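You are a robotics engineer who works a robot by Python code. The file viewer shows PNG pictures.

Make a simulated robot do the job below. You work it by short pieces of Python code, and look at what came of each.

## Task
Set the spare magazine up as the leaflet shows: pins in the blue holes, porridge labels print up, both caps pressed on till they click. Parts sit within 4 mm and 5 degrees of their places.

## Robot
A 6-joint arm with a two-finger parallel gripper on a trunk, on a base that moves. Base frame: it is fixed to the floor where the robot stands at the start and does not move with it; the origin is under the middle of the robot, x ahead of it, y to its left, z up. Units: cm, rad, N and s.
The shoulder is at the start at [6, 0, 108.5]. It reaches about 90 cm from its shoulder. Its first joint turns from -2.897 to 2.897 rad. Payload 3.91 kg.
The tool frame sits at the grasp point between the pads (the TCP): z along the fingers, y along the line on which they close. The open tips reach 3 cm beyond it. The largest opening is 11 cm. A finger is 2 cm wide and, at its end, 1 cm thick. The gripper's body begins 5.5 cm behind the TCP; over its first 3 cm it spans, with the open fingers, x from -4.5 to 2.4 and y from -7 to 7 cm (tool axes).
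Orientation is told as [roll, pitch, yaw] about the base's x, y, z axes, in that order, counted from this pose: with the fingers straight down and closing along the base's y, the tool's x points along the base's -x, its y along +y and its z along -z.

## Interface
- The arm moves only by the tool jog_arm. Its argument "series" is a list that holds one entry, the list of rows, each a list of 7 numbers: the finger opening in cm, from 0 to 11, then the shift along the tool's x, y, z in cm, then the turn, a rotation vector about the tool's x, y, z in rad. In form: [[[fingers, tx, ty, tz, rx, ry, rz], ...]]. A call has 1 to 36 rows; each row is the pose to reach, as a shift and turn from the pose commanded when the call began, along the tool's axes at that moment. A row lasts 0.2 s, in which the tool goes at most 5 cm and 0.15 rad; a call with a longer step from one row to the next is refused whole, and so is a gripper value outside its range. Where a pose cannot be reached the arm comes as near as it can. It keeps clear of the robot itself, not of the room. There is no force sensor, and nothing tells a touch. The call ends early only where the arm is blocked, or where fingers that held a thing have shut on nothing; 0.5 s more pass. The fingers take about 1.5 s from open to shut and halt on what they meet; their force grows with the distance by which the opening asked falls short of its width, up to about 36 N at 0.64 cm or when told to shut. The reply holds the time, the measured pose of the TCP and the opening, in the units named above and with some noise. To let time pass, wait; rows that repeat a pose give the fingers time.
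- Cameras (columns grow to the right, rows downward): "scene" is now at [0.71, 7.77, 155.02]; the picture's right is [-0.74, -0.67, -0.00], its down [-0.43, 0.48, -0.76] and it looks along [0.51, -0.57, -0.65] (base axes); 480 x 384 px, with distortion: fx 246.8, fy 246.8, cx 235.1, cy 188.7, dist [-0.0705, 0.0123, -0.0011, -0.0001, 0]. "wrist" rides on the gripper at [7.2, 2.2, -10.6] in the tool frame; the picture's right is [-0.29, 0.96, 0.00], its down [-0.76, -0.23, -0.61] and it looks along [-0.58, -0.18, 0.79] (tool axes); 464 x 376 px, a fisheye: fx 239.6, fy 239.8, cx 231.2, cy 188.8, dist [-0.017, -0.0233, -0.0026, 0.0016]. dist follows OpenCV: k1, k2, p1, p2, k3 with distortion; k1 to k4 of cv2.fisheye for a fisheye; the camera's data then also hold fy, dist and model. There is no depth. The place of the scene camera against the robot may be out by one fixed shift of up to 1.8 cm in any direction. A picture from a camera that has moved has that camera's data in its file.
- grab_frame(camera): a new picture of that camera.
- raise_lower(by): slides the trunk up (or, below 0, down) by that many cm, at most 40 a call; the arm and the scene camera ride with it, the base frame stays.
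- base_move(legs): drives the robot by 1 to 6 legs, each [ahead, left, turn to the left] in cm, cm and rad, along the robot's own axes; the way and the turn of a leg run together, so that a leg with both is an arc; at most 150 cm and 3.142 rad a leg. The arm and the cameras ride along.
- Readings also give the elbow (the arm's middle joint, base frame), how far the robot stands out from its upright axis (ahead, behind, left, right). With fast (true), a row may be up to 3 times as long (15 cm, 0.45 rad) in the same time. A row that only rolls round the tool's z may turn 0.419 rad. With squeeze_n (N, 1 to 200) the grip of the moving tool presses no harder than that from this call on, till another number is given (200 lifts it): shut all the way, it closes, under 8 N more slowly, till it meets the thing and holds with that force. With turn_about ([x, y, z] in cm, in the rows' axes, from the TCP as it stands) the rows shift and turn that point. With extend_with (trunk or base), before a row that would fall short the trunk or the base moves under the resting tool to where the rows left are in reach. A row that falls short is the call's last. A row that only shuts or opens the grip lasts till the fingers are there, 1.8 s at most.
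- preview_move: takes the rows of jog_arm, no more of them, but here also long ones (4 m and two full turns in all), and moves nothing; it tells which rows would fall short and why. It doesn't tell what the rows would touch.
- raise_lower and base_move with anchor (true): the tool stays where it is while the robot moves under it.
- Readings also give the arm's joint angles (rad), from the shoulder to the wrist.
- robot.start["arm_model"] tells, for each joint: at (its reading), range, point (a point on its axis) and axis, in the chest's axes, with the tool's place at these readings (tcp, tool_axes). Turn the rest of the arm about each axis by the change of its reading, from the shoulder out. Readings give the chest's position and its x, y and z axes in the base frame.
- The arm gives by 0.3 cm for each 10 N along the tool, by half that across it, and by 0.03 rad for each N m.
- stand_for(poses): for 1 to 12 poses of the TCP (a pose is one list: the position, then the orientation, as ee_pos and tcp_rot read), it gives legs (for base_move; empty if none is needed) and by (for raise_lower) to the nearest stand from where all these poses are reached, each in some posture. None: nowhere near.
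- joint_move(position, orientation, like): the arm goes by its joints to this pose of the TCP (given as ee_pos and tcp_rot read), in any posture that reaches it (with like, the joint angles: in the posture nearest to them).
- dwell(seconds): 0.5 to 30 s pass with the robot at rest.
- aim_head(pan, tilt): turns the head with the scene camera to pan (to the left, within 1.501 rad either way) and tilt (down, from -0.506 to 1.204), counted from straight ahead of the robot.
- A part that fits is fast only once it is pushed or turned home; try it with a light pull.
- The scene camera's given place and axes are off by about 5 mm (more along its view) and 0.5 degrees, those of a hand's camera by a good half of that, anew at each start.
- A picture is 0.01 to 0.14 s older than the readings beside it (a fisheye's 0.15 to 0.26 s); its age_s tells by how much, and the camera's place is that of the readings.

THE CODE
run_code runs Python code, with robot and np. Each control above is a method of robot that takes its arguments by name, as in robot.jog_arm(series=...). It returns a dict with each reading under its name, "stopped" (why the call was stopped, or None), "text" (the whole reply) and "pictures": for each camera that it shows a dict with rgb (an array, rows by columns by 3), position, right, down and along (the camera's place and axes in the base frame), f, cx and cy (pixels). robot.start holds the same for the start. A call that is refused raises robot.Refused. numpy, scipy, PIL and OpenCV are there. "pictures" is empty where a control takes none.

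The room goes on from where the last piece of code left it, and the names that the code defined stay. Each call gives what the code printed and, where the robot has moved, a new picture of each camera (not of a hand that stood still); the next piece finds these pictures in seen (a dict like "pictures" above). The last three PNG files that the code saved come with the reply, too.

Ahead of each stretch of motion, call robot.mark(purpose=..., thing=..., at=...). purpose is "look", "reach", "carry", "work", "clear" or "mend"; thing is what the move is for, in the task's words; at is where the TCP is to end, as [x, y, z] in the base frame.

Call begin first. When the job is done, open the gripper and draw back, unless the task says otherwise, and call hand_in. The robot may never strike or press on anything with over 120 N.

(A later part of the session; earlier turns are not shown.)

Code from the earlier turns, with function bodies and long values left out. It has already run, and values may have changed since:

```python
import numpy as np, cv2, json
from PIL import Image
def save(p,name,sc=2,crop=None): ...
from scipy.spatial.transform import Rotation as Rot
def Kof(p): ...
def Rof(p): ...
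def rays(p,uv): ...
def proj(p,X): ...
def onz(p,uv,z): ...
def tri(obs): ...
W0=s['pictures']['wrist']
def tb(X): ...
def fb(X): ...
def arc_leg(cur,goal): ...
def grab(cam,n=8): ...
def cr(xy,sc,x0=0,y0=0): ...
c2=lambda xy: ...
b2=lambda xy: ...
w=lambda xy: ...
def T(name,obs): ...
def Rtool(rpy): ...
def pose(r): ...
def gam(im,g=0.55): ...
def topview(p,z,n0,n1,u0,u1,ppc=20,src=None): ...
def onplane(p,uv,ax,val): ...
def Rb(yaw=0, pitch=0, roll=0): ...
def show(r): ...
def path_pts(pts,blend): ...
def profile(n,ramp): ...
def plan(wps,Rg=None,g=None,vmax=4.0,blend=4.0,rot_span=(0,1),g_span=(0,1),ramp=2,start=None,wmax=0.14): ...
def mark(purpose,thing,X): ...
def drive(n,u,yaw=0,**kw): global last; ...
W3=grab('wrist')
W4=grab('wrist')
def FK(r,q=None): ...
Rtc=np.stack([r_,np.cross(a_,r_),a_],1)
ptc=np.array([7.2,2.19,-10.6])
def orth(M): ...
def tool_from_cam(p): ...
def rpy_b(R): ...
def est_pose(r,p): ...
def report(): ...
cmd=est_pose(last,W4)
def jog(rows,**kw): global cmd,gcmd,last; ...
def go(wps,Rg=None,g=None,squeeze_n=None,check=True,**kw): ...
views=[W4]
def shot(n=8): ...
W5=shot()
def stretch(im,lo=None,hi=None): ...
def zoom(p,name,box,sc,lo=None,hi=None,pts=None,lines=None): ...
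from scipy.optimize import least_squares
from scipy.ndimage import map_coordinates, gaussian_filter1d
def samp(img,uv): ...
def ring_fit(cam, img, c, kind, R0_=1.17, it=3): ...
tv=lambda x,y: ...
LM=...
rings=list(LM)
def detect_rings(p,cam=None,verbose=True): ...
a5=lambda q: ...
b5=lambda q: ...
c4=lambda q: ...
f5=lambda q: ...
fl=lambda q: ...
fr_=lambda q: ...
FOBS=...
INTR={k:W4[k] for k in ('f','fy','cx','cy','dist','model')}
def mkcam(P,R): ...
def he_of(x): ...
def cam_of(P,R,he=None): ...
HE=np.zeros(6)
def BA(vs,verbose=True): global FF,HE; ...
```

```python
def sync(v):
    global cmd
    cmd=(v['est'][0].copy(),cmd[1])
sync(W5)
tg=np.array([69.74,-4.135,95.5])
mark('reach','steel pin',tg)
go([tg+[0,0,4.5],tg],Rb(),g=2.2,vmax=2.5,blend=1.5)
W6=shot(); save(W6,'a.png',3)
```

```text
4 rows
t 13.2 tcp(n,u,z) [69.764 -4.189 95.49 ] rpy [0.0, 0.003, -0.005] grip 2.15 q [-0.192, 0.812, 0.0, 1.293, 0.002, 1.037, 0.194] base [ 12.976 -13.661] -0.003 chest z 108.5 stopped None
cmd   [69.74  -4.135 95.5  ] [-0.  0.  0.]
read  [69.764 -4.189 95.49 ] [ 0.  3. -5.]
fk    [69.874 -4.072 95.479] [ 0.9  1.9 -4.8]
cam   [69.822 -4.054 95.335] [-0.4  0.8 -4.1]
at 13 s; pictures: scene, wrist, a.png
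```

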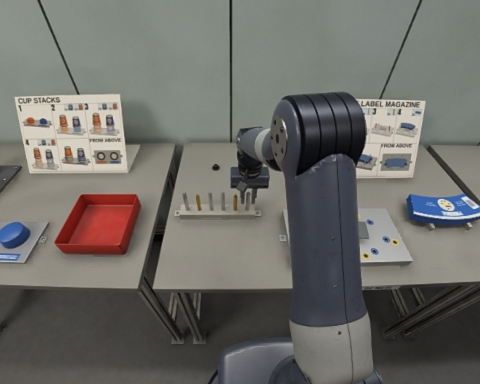

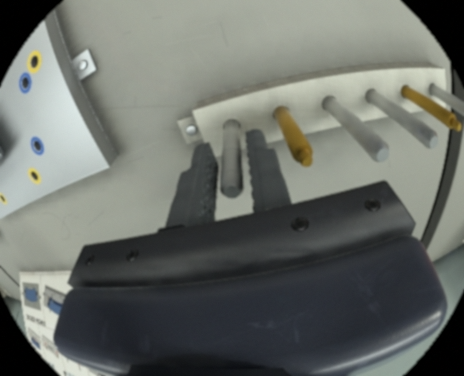

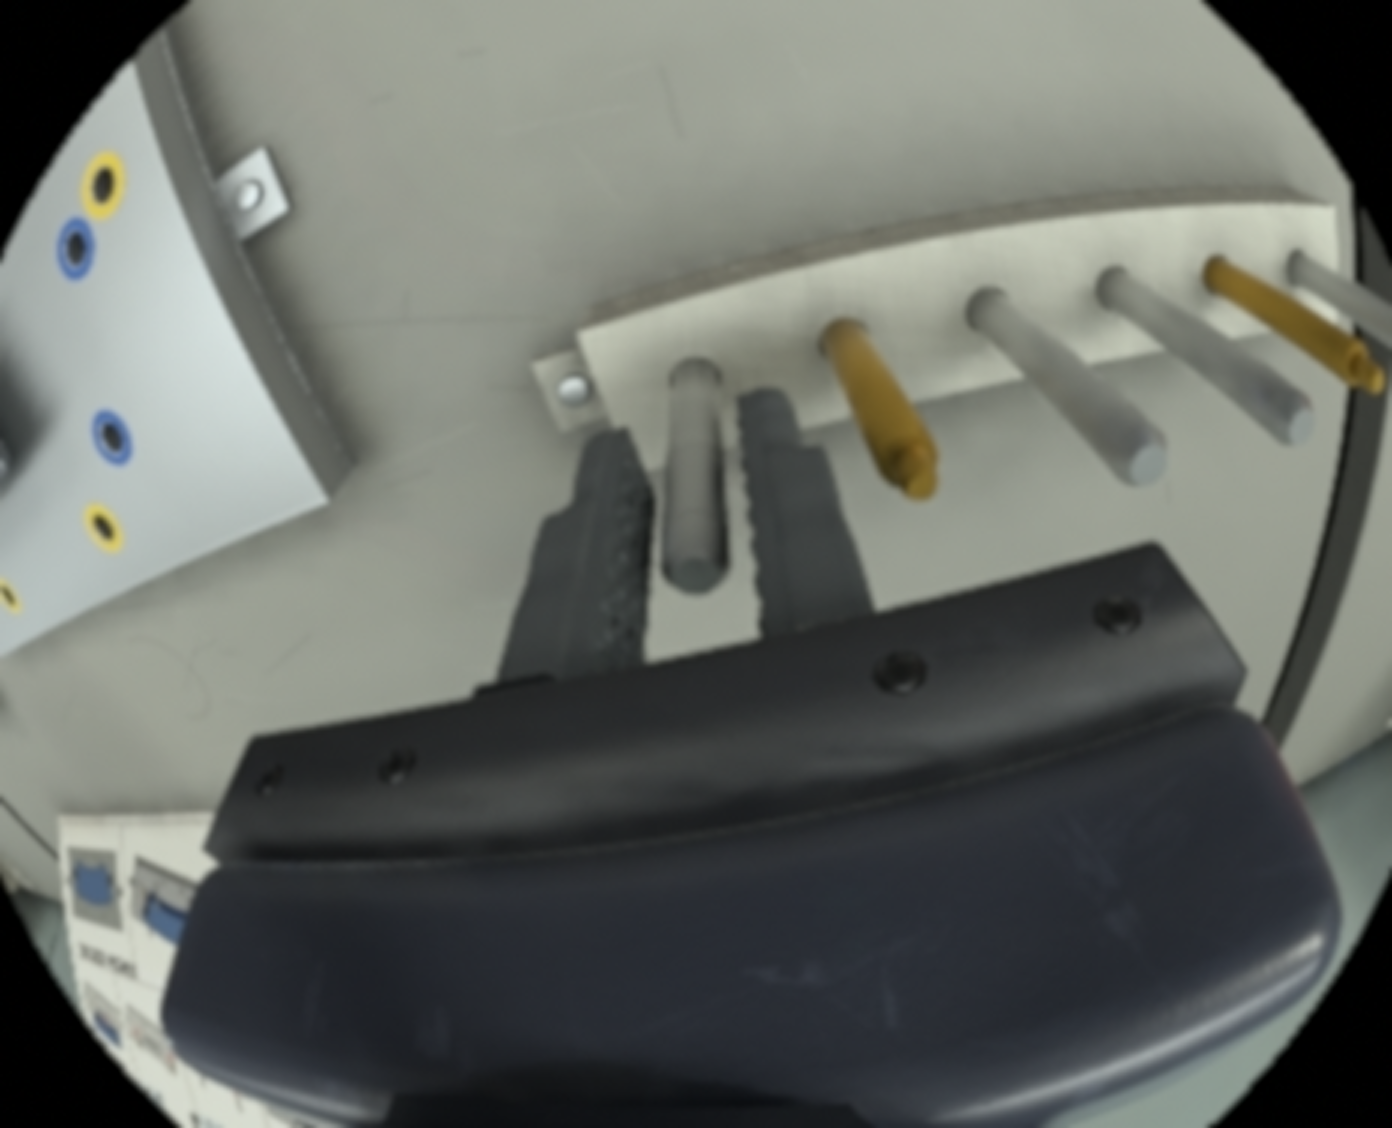

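```python
def lin(p):
    if 'lin' not in p: p['lin']=(np.clip(p['f32'],0,255)/255.)**2.2
    return p['lin']
def edge_pts(cam,ch,A,Bp,nrm,half=0.45,n=24,thr=0.04):
    # brightness falls along nrm; returns edge points (bench)
    A=np.array(A,float);Bp=np.array(Bp,float); nrm=np.array(nrm,float); ss=np.arange(-half,half,0.01)
    X=A+np.linspace(0,1,n)[:,None,None]*(Bp-A)+ss[None,:,None]*nrm
    uv=proj(cam,fb(X.reshape(-1,3))).reshape(n,len(ss),2); v=samp(ch,uv); dv=-np.gradient(v,axis=1); j=dv.argmax(1)
    ins=(uv.min((1,2))>1)&(uv[...,0].max(1)<462)&(uv[...,1].max(1)<374)&(np.hypot(uv[:,0,0]-231.2,uv[:,0,1]-188.8)<240)
    ok=ins&(j>5)&(j<len(ss)-6)&(v[:,0]-v[:,-1]>thr)&(v[:,-1]>0.06)&(v[:,0]>0.2)
    return X[np.arange(n),j][ok]
def corner_fit(cam,p,c,sn,su,ln=2.5,lu=2.5):
    # corner of a bright rectangle whose outward signs are sn, su
    ch=lin(p).mean(2); c=np.array(c,float)
    for it in range(2):
        e1=edge_pts(cam,ch,c-[0,su*.45,0],c-[0,su*lu,0],[sn,0,0]); e2=edge_pts(cam,ch,c-[sn*.45,0,0],c-[sn*ln,0,0],[0,su,0])
        if len(e1)<14 or len(e2)<14: return None
        s1=np.median(abs(e1[:,0]-np.median(e1[:,0]))); s2=np.median(abs(e2[:,1]-np.median(e2[:,1])))
        c=np.array([np.median(e1[:,0]),np.median(e2[:,1]),c[2]])
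    if max(s1,s2)>0.025: return None
    return c
zp=88.645
LM.update({'cFL':tb(onz(W4['cam'],proj(W4,fb([74-787/32,-12-117/32,88])),zp))[0],'cFR':tb(onz(W4['cam'],w((197,272)),zp))[0],'cBR':tb(onz(W4['cam'],w((385,607)),zp))[0]})
CORN={'cFL':(-1,1),'cFR':(-1,-1),'cBL':(1,1),'cBR':(1,-1),'rFL':(-1,1),'rFR':(-1,-1),'rBL':(1,1),'rBR':(1,-1)}
def detect(p,cam=None,verbose=False):
    if 'prior' not in p: p['prior']=est_pose(p['r'],p); p['d']=np.zeros(6)
    if cam is None: cam=p.get('cam') or cam_of(*p['prior'])
    detect_rings(p,cam,verbose)
    for k,(sn,su) in CORN.items():
        c=corner_fit(cam,p,LM[k],sn,su,*((1.6,2.0) if k[0]=='r' else (4,4)))
        if c is not None and np.linalg.norm(c-LM[k])<0.5:
            p['obs'][k]=(proj(cam,fb(c))[0],0.3)
            if verbose: print(k,c,c-LM[k])
def locate(p,det=True,verbose=True):
    for it in range(2 if det else 1):
        if det: detect(p)
        ks=[k for k in p['obs'] if k in LM]; L=fb([LM[k] for k in ks]); uv=np.array([p['obs'][k][0] for k in ks]); sg=np.array([p['obs'][k][1] for k in ks])
        ap=lambda d:(p['prior'][0]+d[:3],Rot.from_rotvec(d[3:]).as_matrix()@p['prior'][1])
        f=least_squares(lambda d:np.r_[((proj(cam_of(*ap(d)),L)-uv)/sg[:,None]).ravel(),d[:3]/.08,d[3:]/.001],np.zeros(6),loss='soft_l1',f_scale=2,x_scale=[.1]*3+[.001]*3)
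        p['d']=f.x; p['est']=ap(f.x); p['cam']=cam_of(*p['est'])
    e=proj(p['cam'],L)-uv
    print('vis  ',tb(p['est'][0]),(rpy_b(p['est'][1])*1000).round(1),'d',f.x[:3])
    if verbose: print('  res',{k:round(float(np.linalg.norm(x)),2) for k,x in zip(ks,e)})
def in_tool(p,X): return (fb(X)-p['est'][0])@p['est'][1]
detect(W4,verbose=False); detect(W5); detect(W6,verbose=True)
W6['obs'].update({'t6':(w((694.5,575)),.4),'t5':(w((919,484)),.5),'t4':(w((1146,463)),.4),'t3':(w((1299,425)),.4),'t2':(w((1376,379)),.5),'h6':(w((695,381)),.6),'h5':(w((843,341)),.6),'h4':(w((989,309)),.6),'h3':(w((1115,287)),.6),'h2':(w((1217,274)),.6),'h1':(w((1299,268)),.6),'scr':(w((573,389)),.6)})
BA([W4,W5,W6])
print(); print(in_tool(W6,[LM['t6'],LM['h6']]))
zoom(W6,'a.png',(170,50,464,215),5,pts=proj(W6['cam'],fb([LM[k] for k in LM if k[0] in 'htr'])))
Image.fromarray(stretch(topview(dict(W4['cam'],f32=W4['f32']),LM['bL'][2],50,60,-32,-17,90).astype(float))).save('b.png')
```

```text
bBL [ 64.104 -23.857  88.645] 1.11 60 0.017 [ 36.627 145.64 ]
bL [ 57.401 -21.193  88.644] 1.117 60 0.02 [24.535 82.538]
cBL [ 69.791 -16.062  88.645] [0.07 0.02 0.  ]
rFR [67.63  -6.583 88.599] [0.07 0.04 0.  ]
HE [-0.285 -0.089  0.061] [ 0.986 -3.241 -0.08 ] sd [0.055 0.031 0.101] [1.642 1.886 1.878] cost 10.7 93
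{'tip': array([0.948, 0.094, 2.993]), 'far': array([-0.948,  0.094,  2.993]), 'step': array([1.   , 1.471, 0.01 ])} finger res [[0.1, -0.2], [-0.0, -0.0], [-0.0, 0.1], [-0.5, 0.2], [-0.2, 0.1], [0.3, 0.2], [0.1, -0.0], [-0.1, 1.4], [0.6, -0.3], [-0.1, -0.0]]
[ 59.171 -31.741 104.885] [-4.491 -1.86   5.438] d [ 0.01  -0.016 -0.023] [ 0.153 -0.012 -0.466] rms 0.11
[ 69.979  -3.428 102.178] [ 0.555  0.187 -3.342] d [0.035 0.008 0.01 ] [-0.077 -0.14  -0.026] rms 0.16
[69.775 -4.118 95.447] [-0.13   1.886 -4.252] d [-0.046  0.008  0.012] [-0.26  0.12  0.38] rms 0.17
bBL [ 64.07  -23.926  88.608]; bBR [ 64.078 -44.374  88.607]; bFL [ 53.305 -26.742  88.607]; bFR [ 53.313 -41.552  88.607]; bL [ 57.348 -21.259  88.607]; bR [ 57.37  -47.024  88.607]; cBL [ 69.778 -16.142  88.607]; cBR [ 69.796 -52.139  88.607]; cFR [ 49.897 -52.066  88.607]; h1 [69.756 15.936 88.616]; h2 [69.741 11.931 88.612]; h3 [69.764  7.925 88.613]; h4 [69.765  3.91  88.613]; h5 [69.773 -0.129 88.614]; h6 [69.803 -4.114 88.612]; rBL [71.984 18.529 88.613]; rBR [71.99  -6.627 88.612]; rFL [67.591 18.828 88.613]; rFR [67.593 -6.599 88.612]; scr [69.709 -7.82  86.7  ]; t1 [69.774 15.917 96.742]; t2 [69.748 11.943 95.832]; t3 [69.785  7.933 96.743]; t4 [69.786  3.91  96.743]; t5 [69.755 -0.118 95.831]; t6 [69.817 -4.13  96.743]; yBL [ 66.897 -27.685  88.607]; yBR [ 66.936 -40.617  88.607]; yFL [ 51.94  -29.981  88.607]; yFR [ 51.946 -38.312  88.607]; yL [ 56.301 -18.882  88.607]; yR [ 56.323 -49.403  88.607]; 
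[[-0.039 -0.012 -1.296]
 [-0.041  0.005  6.835]]
at 13 s; pictures: a.png, b.png
```

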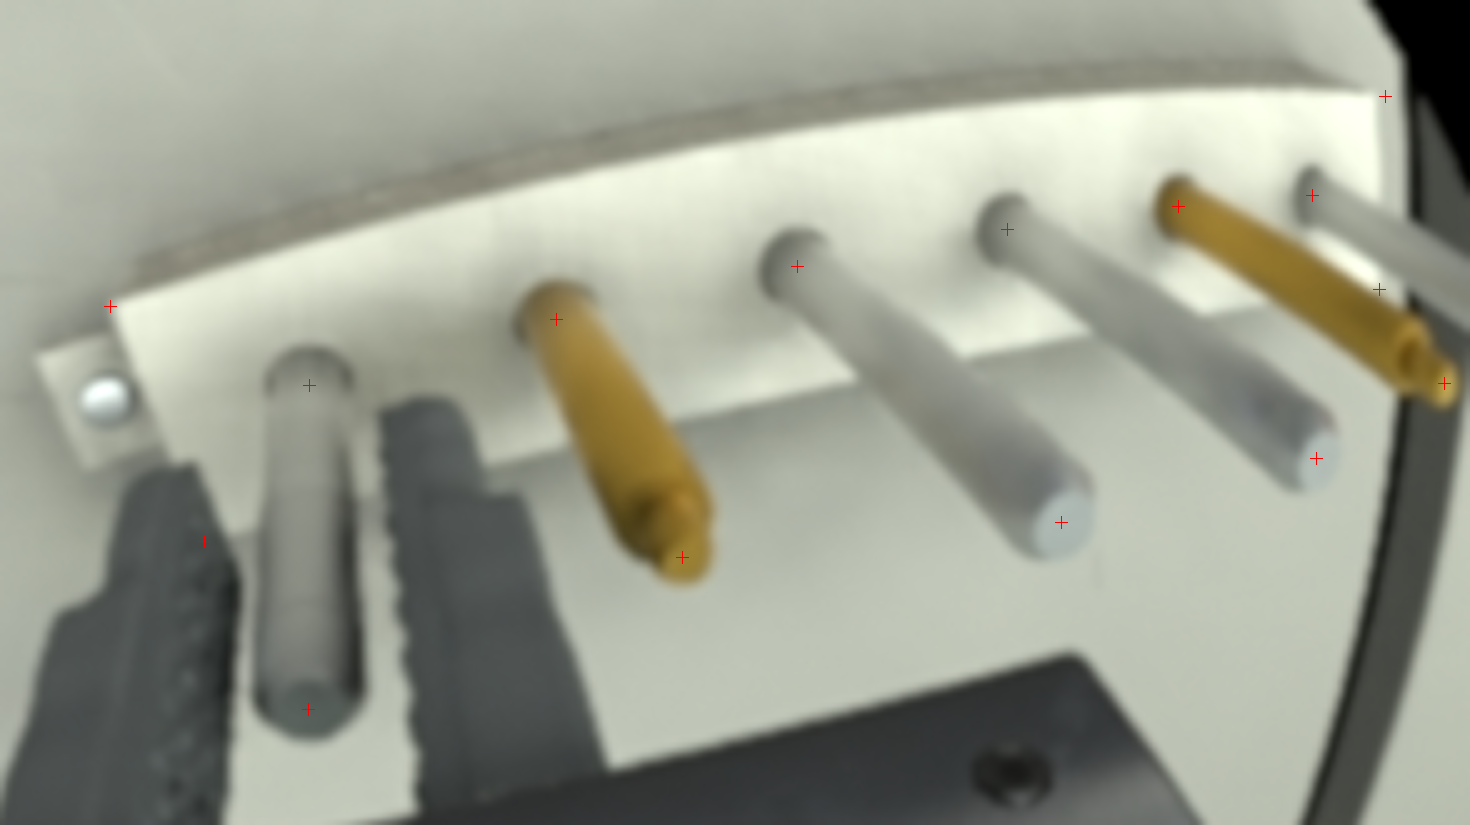

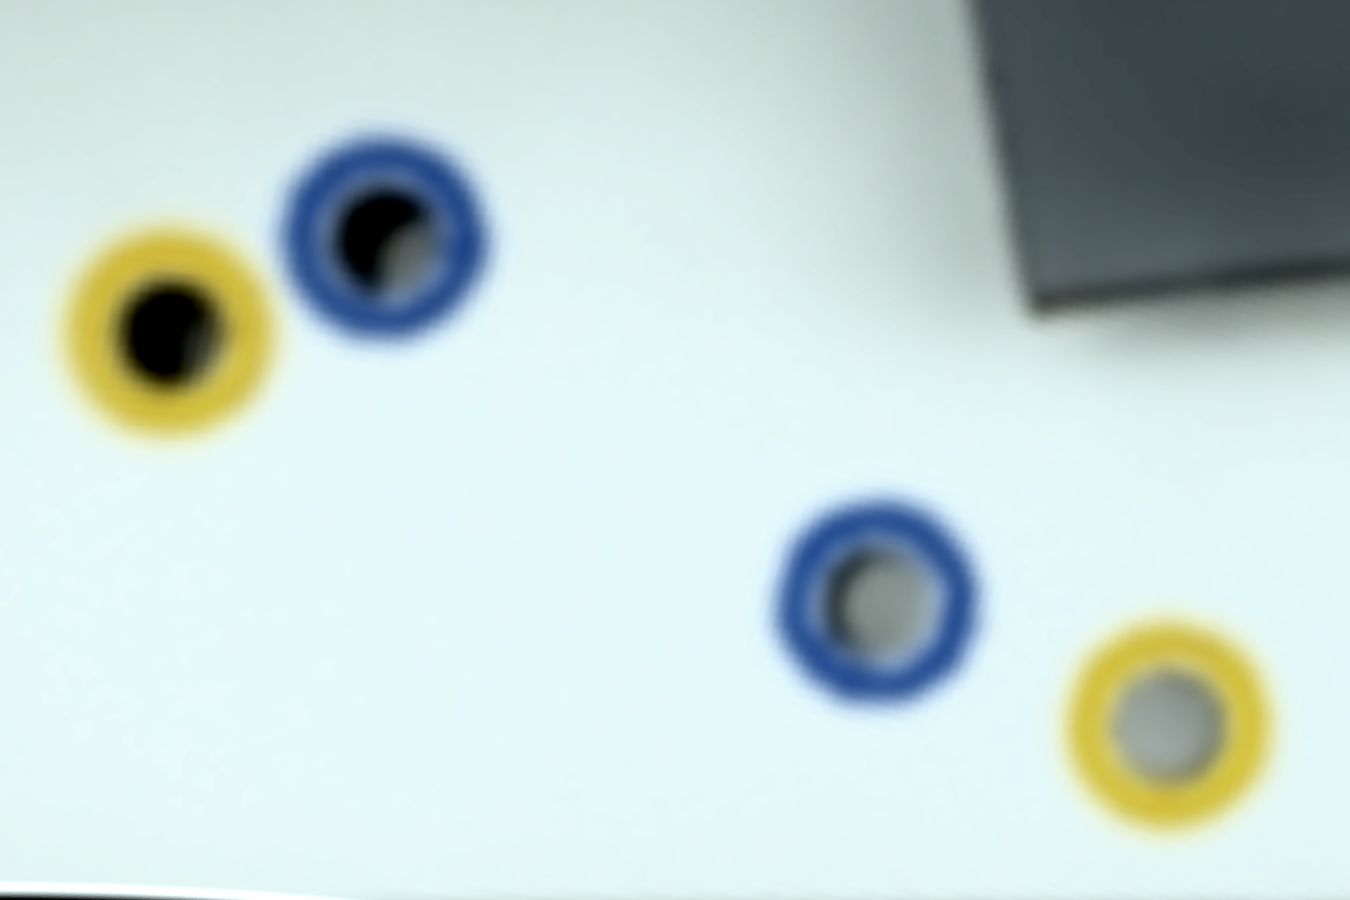

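```python
del CORN['rFL']; W5['obs']['rFL']=(b5((1083,116)),.5)
def grip(g,**kw): jog([[g,0,0,0,0,0,0]],**kw)
sync(W6)
grip(0)
W7=shot(); locate(W7)
mark('carry','steel pin',[LM['bBR'][0],LM['bBR'][1],95.4])
go([tb(cmd[0])+[0,0,4.5]],vmax=2)
W8=shot(); locate(W8)
a=zoom(W7,None,(185,80,285,220),7,20,220); b=zoom(W8,None,(185,80,285,220),7,20,220); Image.fromarray(np.hstack([a,b])).save('a.png')
```

```text
t 13.7 tcp(n,u,z) [69.758 -4.225 95.52 ] rpy [-0.001, 0.004, -0.004] grip 1.13 q [-0.192, 0.812, 0.0, 1.293, 0.0, 1.038, 0.194] base [ 12.976 -13.661] -0.003 chest z 108.5 stopped None
cmd   [69.775 -4.118 95.447] [-0.  0.  0.]
read  [69.758 -4.225 95.52 ] [-1.  4. -4.]
fk    [69.869 -4.106 95.479] [-1.   2.6 -3.7]
cam   [69.816 -4.092 95.36 ] [-1.1  1.7 -4.1]
vis   [69.776 -4.156 95.488] [-1.   2.9 -4.1] d [-0.041  0.003  0.035]
  res {'bBL': 0.04, 'bL': 0.02, 'yL': 0.07, 'cBL': 0.15, 'rFR': 0.04}
4 rows
t 15.0 tcp(n,u,z) [69.801 -4.082 99.84 ] rpy [-0.001, 0.004, -0.004] grip 1.12 q [-0.192, 0.745, 0.0, 1.257, 0.0, 1.143, 0.194] base [ 12.976 -13.661] -0.003 chest z 108.5 stopped None
cmd   [69.775 -4.118 99.947] [-0.  0.  0.]
read  [69.801 -4.082 99.84 ] [-1.  4. -4.]
fk    [69.836 -4.112 99.97 ] [-1.4  4.5 -3.8]
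cam   [69.806 -3.982 99.887] [-0.7  2.  -4.3]
vis   [69.785 -4.089 99.971] [-1.2  3.5 -4.2] d [-0.04  -0.015  0.072]
  res {'bBL': 0.05, 'bL': 0.01, 'bFL': 0.02, 'yL': 0.08, 'cBL': 0.15, 'rFR': 0.02}
at 15 s; pictures: scene, wrist, a.png
```

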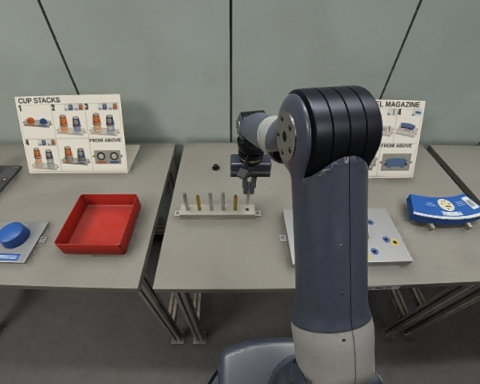

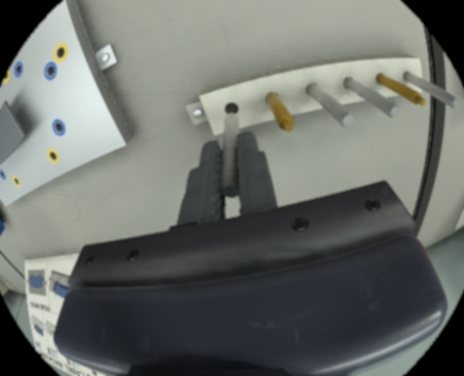

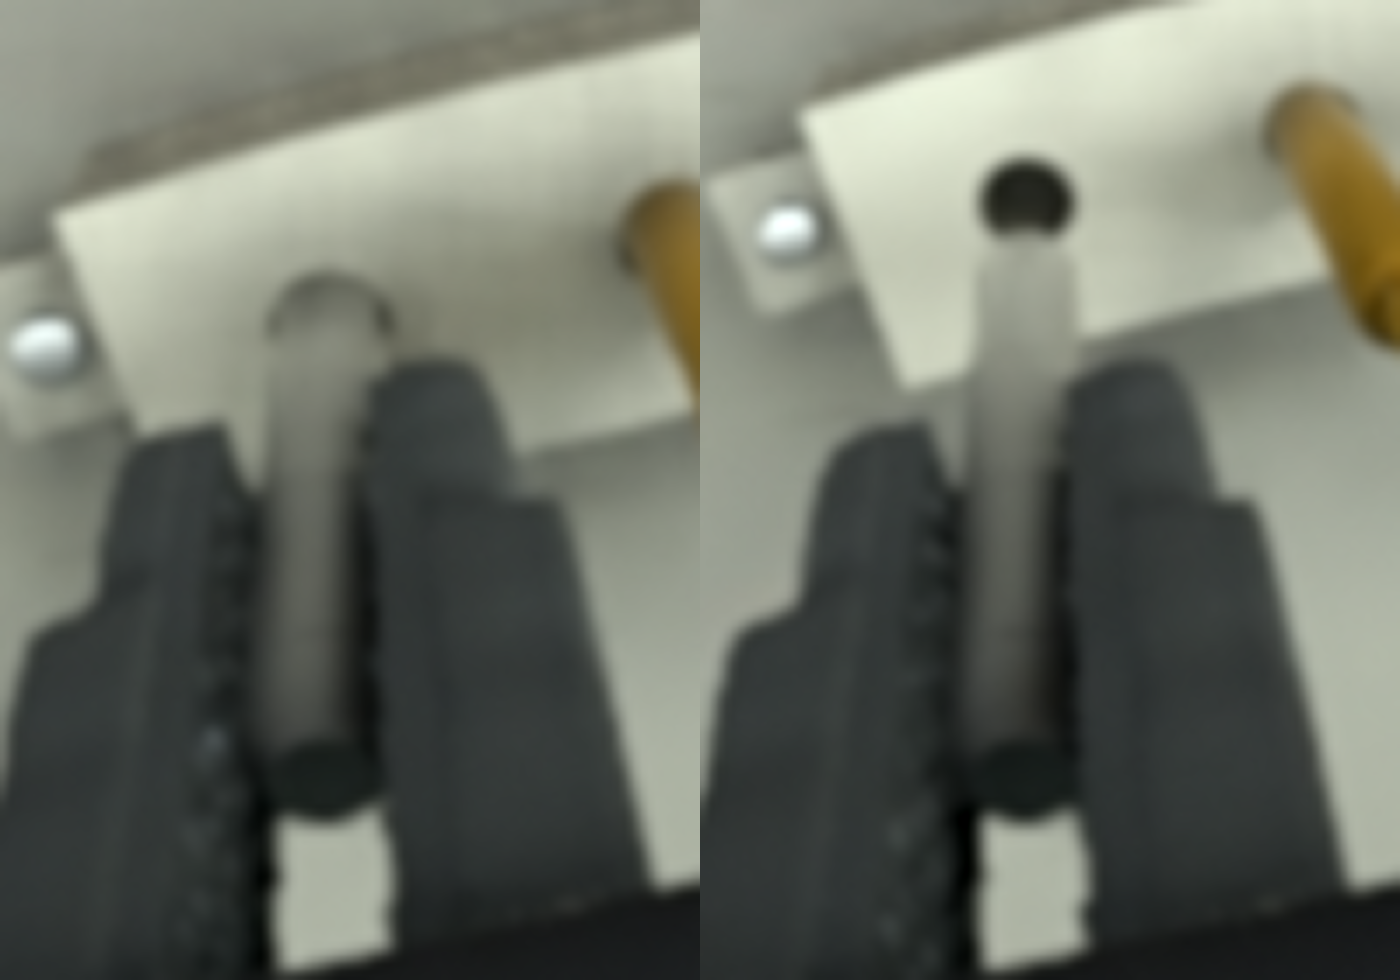

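```python
C0=cam_of(np.zeros(3),np.eye(3))
for rr_ in (.35,.45,.6): print(rr_,onplane(C0,cr((326,228),7,185,80),0,-0.04+rr_*.957))
print(in_tool(W7,[LM['t6'],LM['h6']]))
W8['obs']['h6']=(cr((326,203),7,185,80),.3); print(tb(onz(W8['cam'],W8['obs']['h6'][0],88.61)))
sync(W8)
h=LM['bBR']; p0=tb(cmd[0])
go([[p0[0]-.3,p0[1]-3,102],[h[0]+.3,h[1]+2,102],[h[0],h[1],98.8]],blend=5)
W9=shot(); locate(W9); save(W9,'a.png',3)
```

```text
0.35 [[0.295 0.089 9.303]]
0.45 [[0.391 0.118 9.016]]
0.6 [[0.534 0.162 8.585]]
[[-0.037  0.025 -1.255]
 [-0.046  0.049  6.876]]
[[69.786 -4.117 88.61 ]]
13 rows
t 16.2 tcp(n,u,z) [ 67.909 -16.399 101.87 ] rpy [0.006, 0.0, -0.001] grip 0.04 q [0.051, 0.653, 0.0, 1.349, 0.007, 1.14, -0.052] base [ 12.976 -13.661] -0.003 chest z 108.5 stopped stopped in row 5: the held thing left the tool; the commanded pose is now the measured one
time_s: 16.2
ee_pos: [54.28, -43.98, 101.87]
tcp_rot: [0.006, 0.0, -0.445]
grip_width: 0.04
joint angles: [0.051, 0.653, 0.0, 1.349, 0.007, 1.14, -0.052]
elbow: [28.27, -30.17, 139.17]
joints allow a turn about the tool's z of: [2.967, -2.967]
trunk travel left (down, up): [-52.5, 6.5]
robot x, y, heading: [5.85, -17.91, -0.447]
stands out: [59.5, 29.6, 29.6, 29.6]
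chest position: [5.8, -18.18, 108.5]
chest axes: [[0.9023, -0.4311, -0.0008], [0.4311, 0.9023, -0.0001], [0.0008, -0.0003, 1.0]]
head pan, tilt: [0.0, 0.798]
stopped in row 5: the held thing left the tool; the commanded pose is now the measured one
cmd   [ 64.078 -44.374  98.8  ] [-0.  0.  0.]
read  [ 67.909 -16.399 101.87 ] [ 6.  0. -1.]
fk    [ 68.009 -16.392 101.931] [ 6.3  1.1 -3.5]
cam   [ 67.895 -16.446 101.891] [ 3.   0.3 -2.7]
vis   [ 67.956 -16.266 101.9  ] [ 6.1  0.2 -2.7] d [0.092 0.139 0.009]
  res {'cBL': 0.31, 'rFR': 0.12, 'rBR': 0.37}
at 16 s; pictures: scene, wrist, a.png
```

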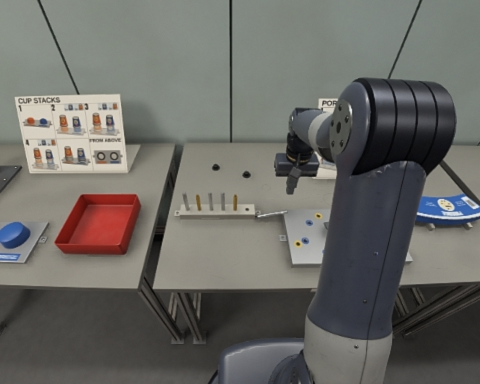

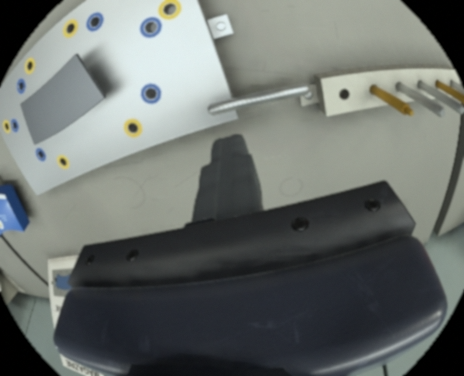

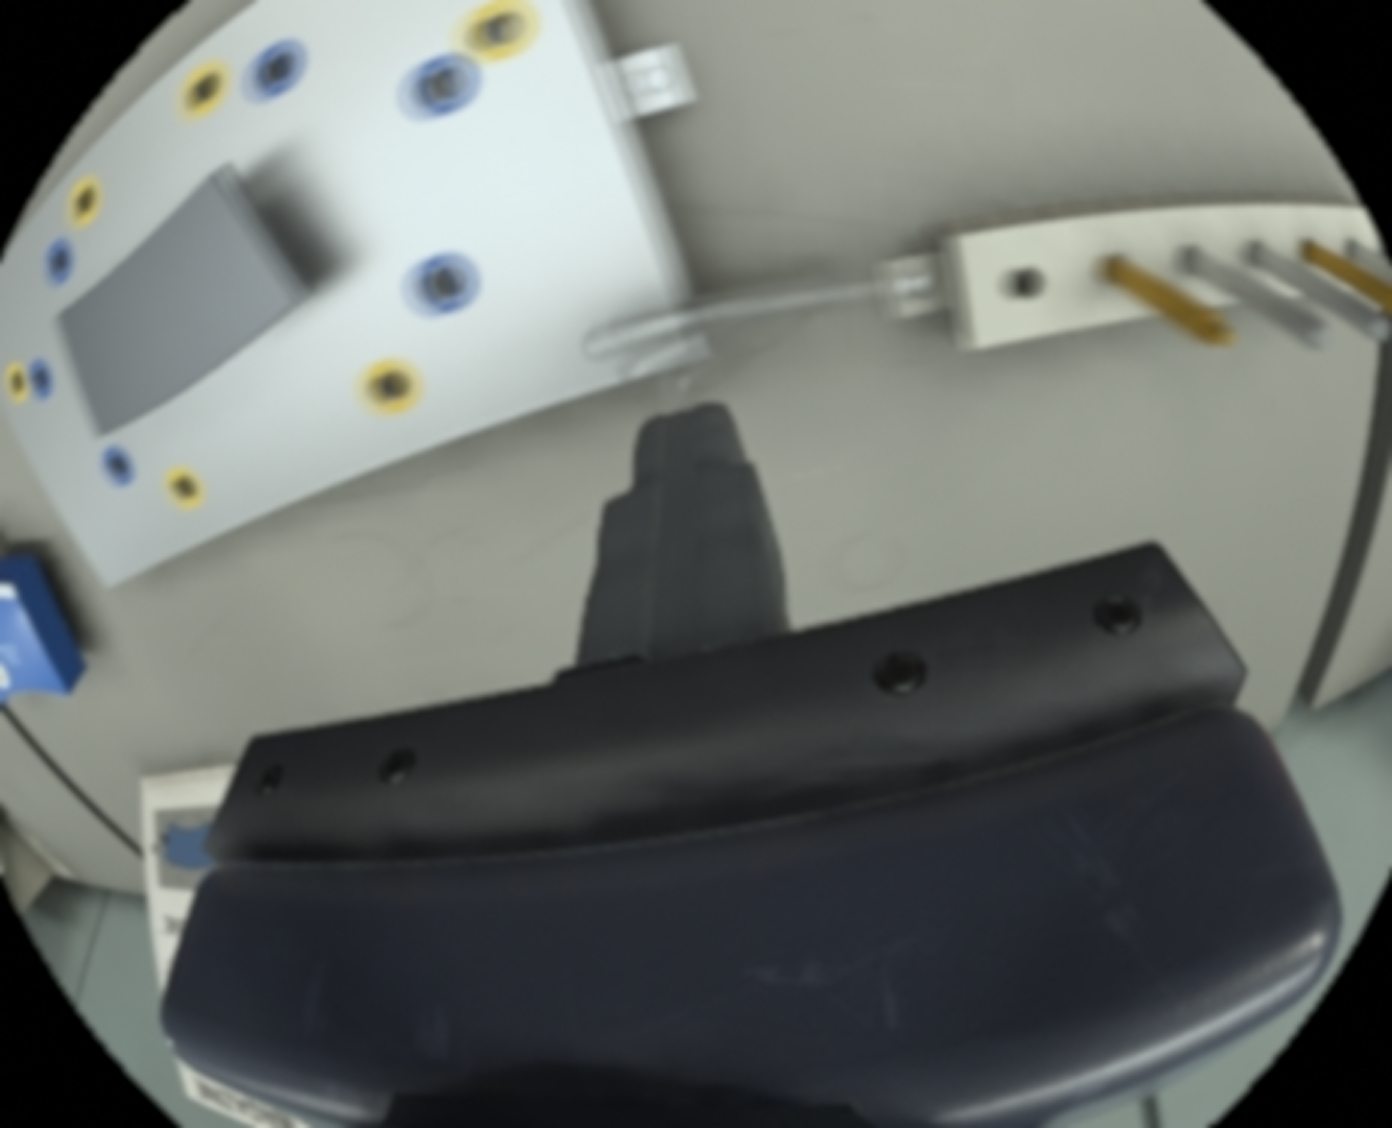

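```python
views.pop()
W9=shot(); locate(W9); S9=grab('scene',8)
cmd=(W9['est'][0].copy(),W9['est'][1].copy())
zoom(W9,'a.png',(190,60,350,140),9); zoom(S9,'b.png',(235,190,315,240),14)
print(plan([[64,-44,99]],start=cmd)[:2])
```

```text
cmd   [ 64.078 -44.374  98.8  ] [-0.  0.  0.]
read  [ 67.909 -16.399 101.87 ] [ 6.  0. -1.]
fk    [ 68.009 -16.392 101.931] [ 6.3  1.1 -3.5]
cam   [ 67.867 -16.451 101.924] [ 4.4  0.9 -2.6]
vis   [ 67.876 -16.354 101.967] [ 5.1  1.  -3.5] d [-0.021  0.077  0.058]
  res {'bBL': 0.05, 'bBR': 0.03, 'bL': 0.03, 'bFL': 0.01, 'bFR': 0.09, 'yBL': 0.11, 'yFL': 0.08, 'cBL': 0.31, 'cBR': 0.22, 'rBR': 0.28, 'rFR': 0.16}
[[0.0, 0.15740639525107727, -1.1530860730354464, 0.11789878152438371, 0.0, 0.0, 0.0], [0.0, 0.472219185753235, -3.459258219106348, 0.35369634457313687, 0.0, 0.0, 0.0]]
at 17 s; pictures: a.png, b.png
```

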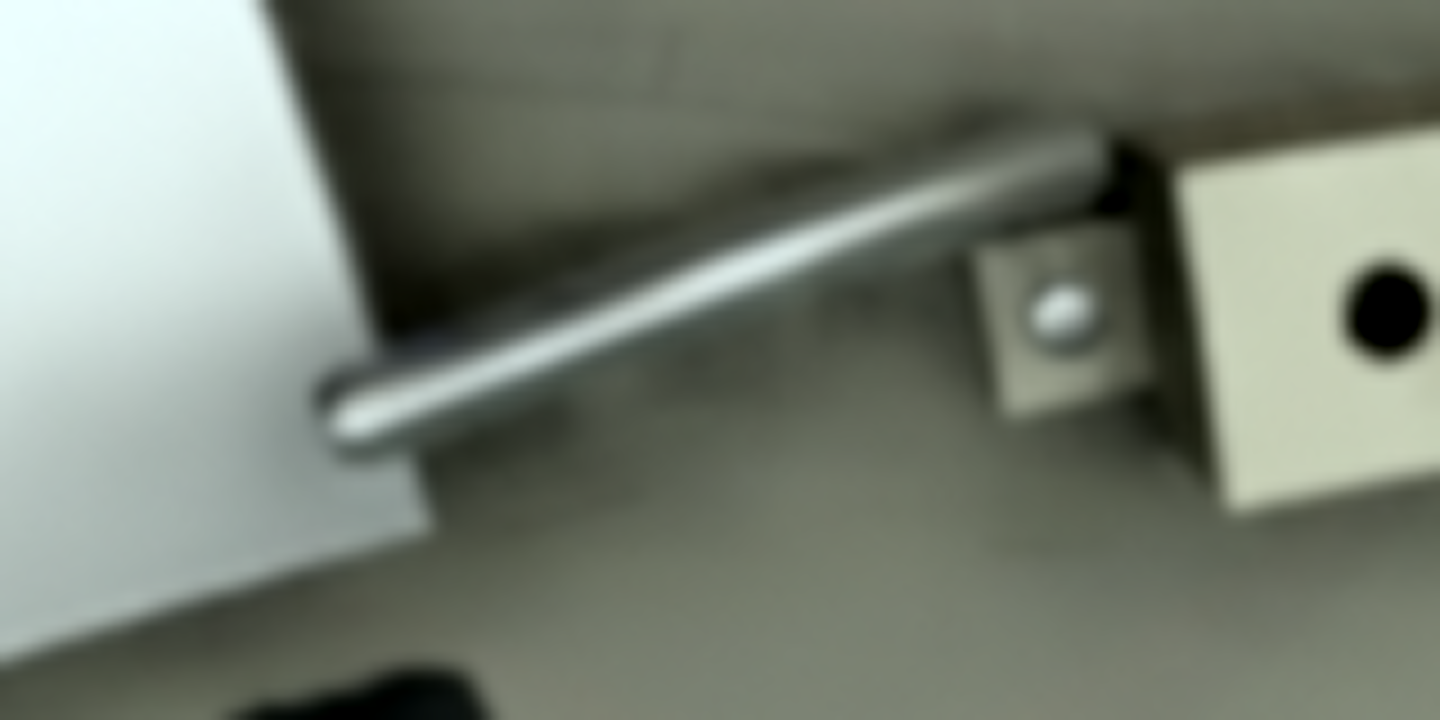

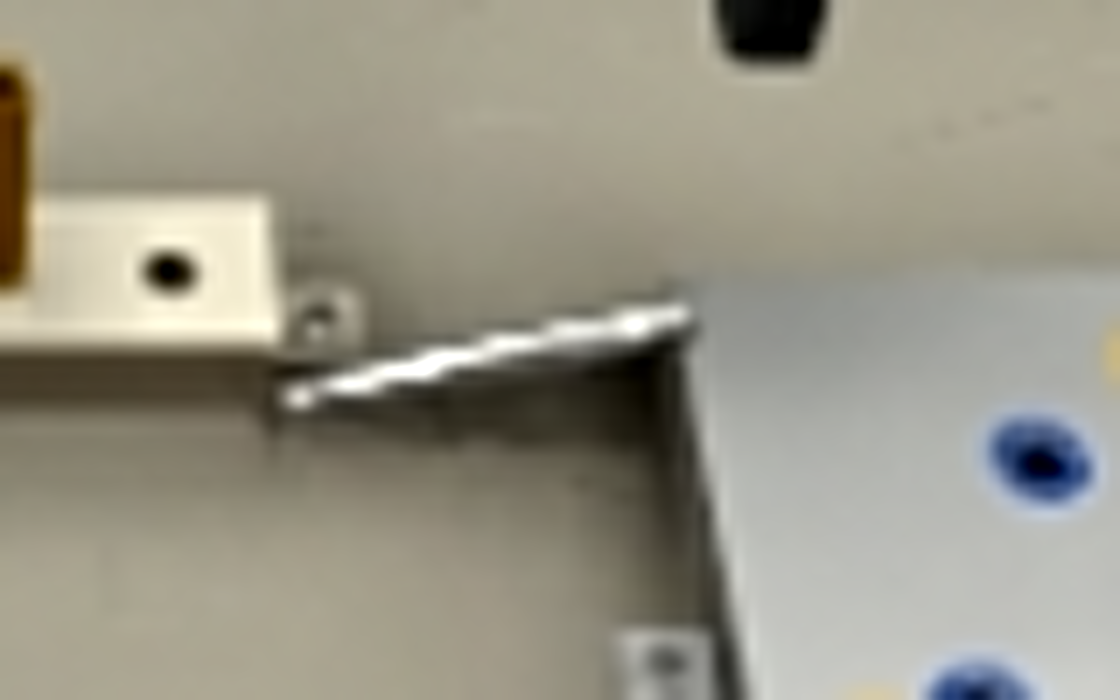

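```python
def z_on_vertical(cam,uv,nu):
    zs=np.arange(80,105,.01); e=np.linalg.norm(proj(cam,fb(np.c_[np.tile(nu[:2],(len(zs),1)),zs]))-uv,axis=1); return zs[e.argmin()],e.min()
print('table',z_on_vertical(W6['cam'],w((355,466)),LM['cBL']),z_on_vertical(W4['cam'],c4((232,187)),LM['rFR']),z_on_vertical(W4['cam'],c4((215,470)),LM['rBR']))
a9=lambda q:cr(q,9,190,60)
lo=tb(onz(W9['cam'],a9((1104,166)),86.7))[0]; hi=tb(onz(W9['cam'],a9((322,420)),89.4))[0]
print(lo,hi,np.linalg.norm(hi-lo),(hi-lo)/np.linalg.norm(hi-lo))
def cyl_lines(cam,A,Bp,r,bench=True):
    A=fb(A) if bench else np.array(A,float); Bp=fb(Bp) if bench else np.array(Bp,float); ax=(Bp-A)/np.linalg.norm(Bp-A)
    v=cam['position']-A; v=v-ax*(v@ax); dd=np.linalg.norm(v); v/=dd; sd=np.cross(ax,v); t=np.linspace(0,1,12)[:,None]; k=r/dd
    out=[proj(cam,A+t*(Bp-A)+r*(sg*sd*np.sqrt(1-k*k)+v*k)) for sg in (1,-1)]
    an=np.linspace(0,2*np.pi,30)[:,None]
    return out+[proj(cam,E+r*(np.cos(an)*v+np.sin(an)*sd)) for E in (A,Bp)]
a=zoom(W9,None,(210,60,330,125),11,30,180,lines=cyl_lines(W9['cam'],lo,hi,.6)); b=zoom(W9,None,(210,60,330,125),11,50,150)
Image.fromarray(np.vstack([a,b])).save('a.png')
```

```text
table (np.float64(86.34000000000324), np.float64(0.1257522761154179)) (np.float64(86.22000000000318), np.float64(0.2527747025852239)) (np.float64(86.10000000000312), np.float64(0.4633209420138264))
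[67.866 -6.925 86.7  ] [ 67.875 -16.899  89.4  ] 10.33276802994379 [ 0.001 -0.965  0.261]
at 17 s; pictures: a.png
```

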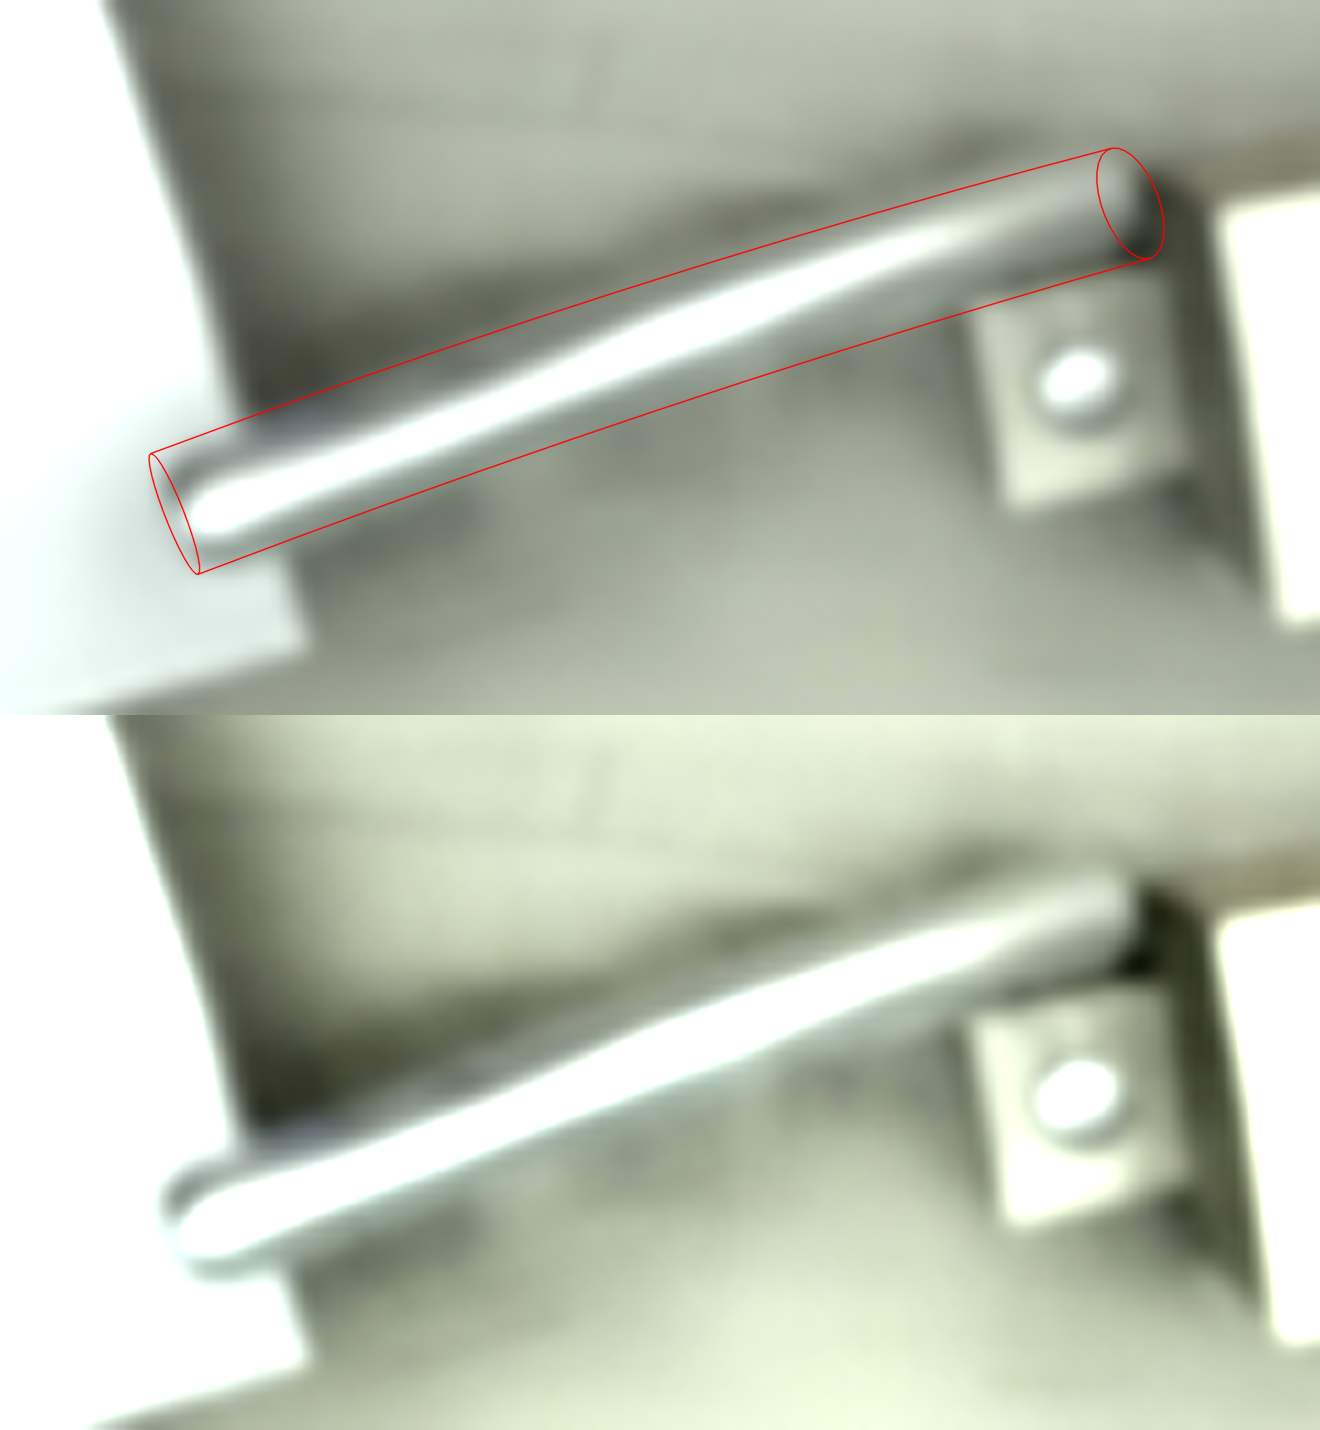

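```python
lo=np.array([67.83,-6.75,86.78]); hi=np.array([67.87,-16.95,89.43]); axp=(lo-hi)/np.linalg.norm(lo-hi)
G=hi+3.8*axp; Rp=Rb(-np.pi/2,np.radians(35)); zt=tb(Rp[:,2]); tg=G-1.6*zt; print(G,zt,tg,tb(Rp[:,0]))
# check that the later upright pose is in reach too
Ri=Rb(-np.pi/2,np.radians(-40.4)); ti=np.array([*LM['bBR'][:2],93.1])-1.6*tb(Ri[:,2])
def row(X,R,g): return [g,*map(float,cmd[1].T@(fb(X)-cmd[0])),*map(float,Rot.from_matrix(cmd[1].T@R).as_rotvec())]
print(robot.preview_move(series=[[row(tg-5*zt,Rp,3),row(tg,Rp,3),row(tg+[0,0,10],Rp,3),row(ti+[0,0,8],Ri,3),row(ti,Ri,3)]])['text'])
mark('mend','fallen steel pin',tg)
go([tg-4.5*zt],Rp,g=3.2,g_span=(0,.5))
W10=shot(); locate(W10)
zoom(W10,'a.png',(0,0,464,300),3,lines=cyl_lines(W10['cam'],lo,hi,.6))
```

```text
[ 67.856 -13.272  88.474] [-0.     0.574 -0.819] [ 67.856 -14.19   89.785] [-0.     0.819  0.574]
every row is in reach
14 rows
t 19.9 tcp(n,u,z) [ 67.788 -16.844  93.4  ] rpy [-0.001, 0.615, -1.572] grip 3.21 q [0.29, 0.899, 0.0, 1.346, 0.641, 1.182, 0.942] base [ 12.976 -13.661] -0.003 chest z 108.5 stopped None
cmd   [ 67.856 -16.771  93.471] [    0.    610.9 -1570.8]
read  [ 67.788 -16.844  93.4  ] [   -1.   615. -1572.]
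fk    [ 67.907 -16.769  93.406] [   -2.    616.1 -1571.5]
cam   [ 67.837 -16.778  93.343] [   -3.    614.1 -1574. ]
vis   [ 67.956 -16.845  93.474] [   -2.    615.2 -1572.1] d [ 0.081 -0.091  0.091]
  res {'yL': 0.72, 'cFL': 0.61, 'rFR': 0.31, 'rBR': 0.26}
at 20 s; pictures: scene, wrist, a.png
```

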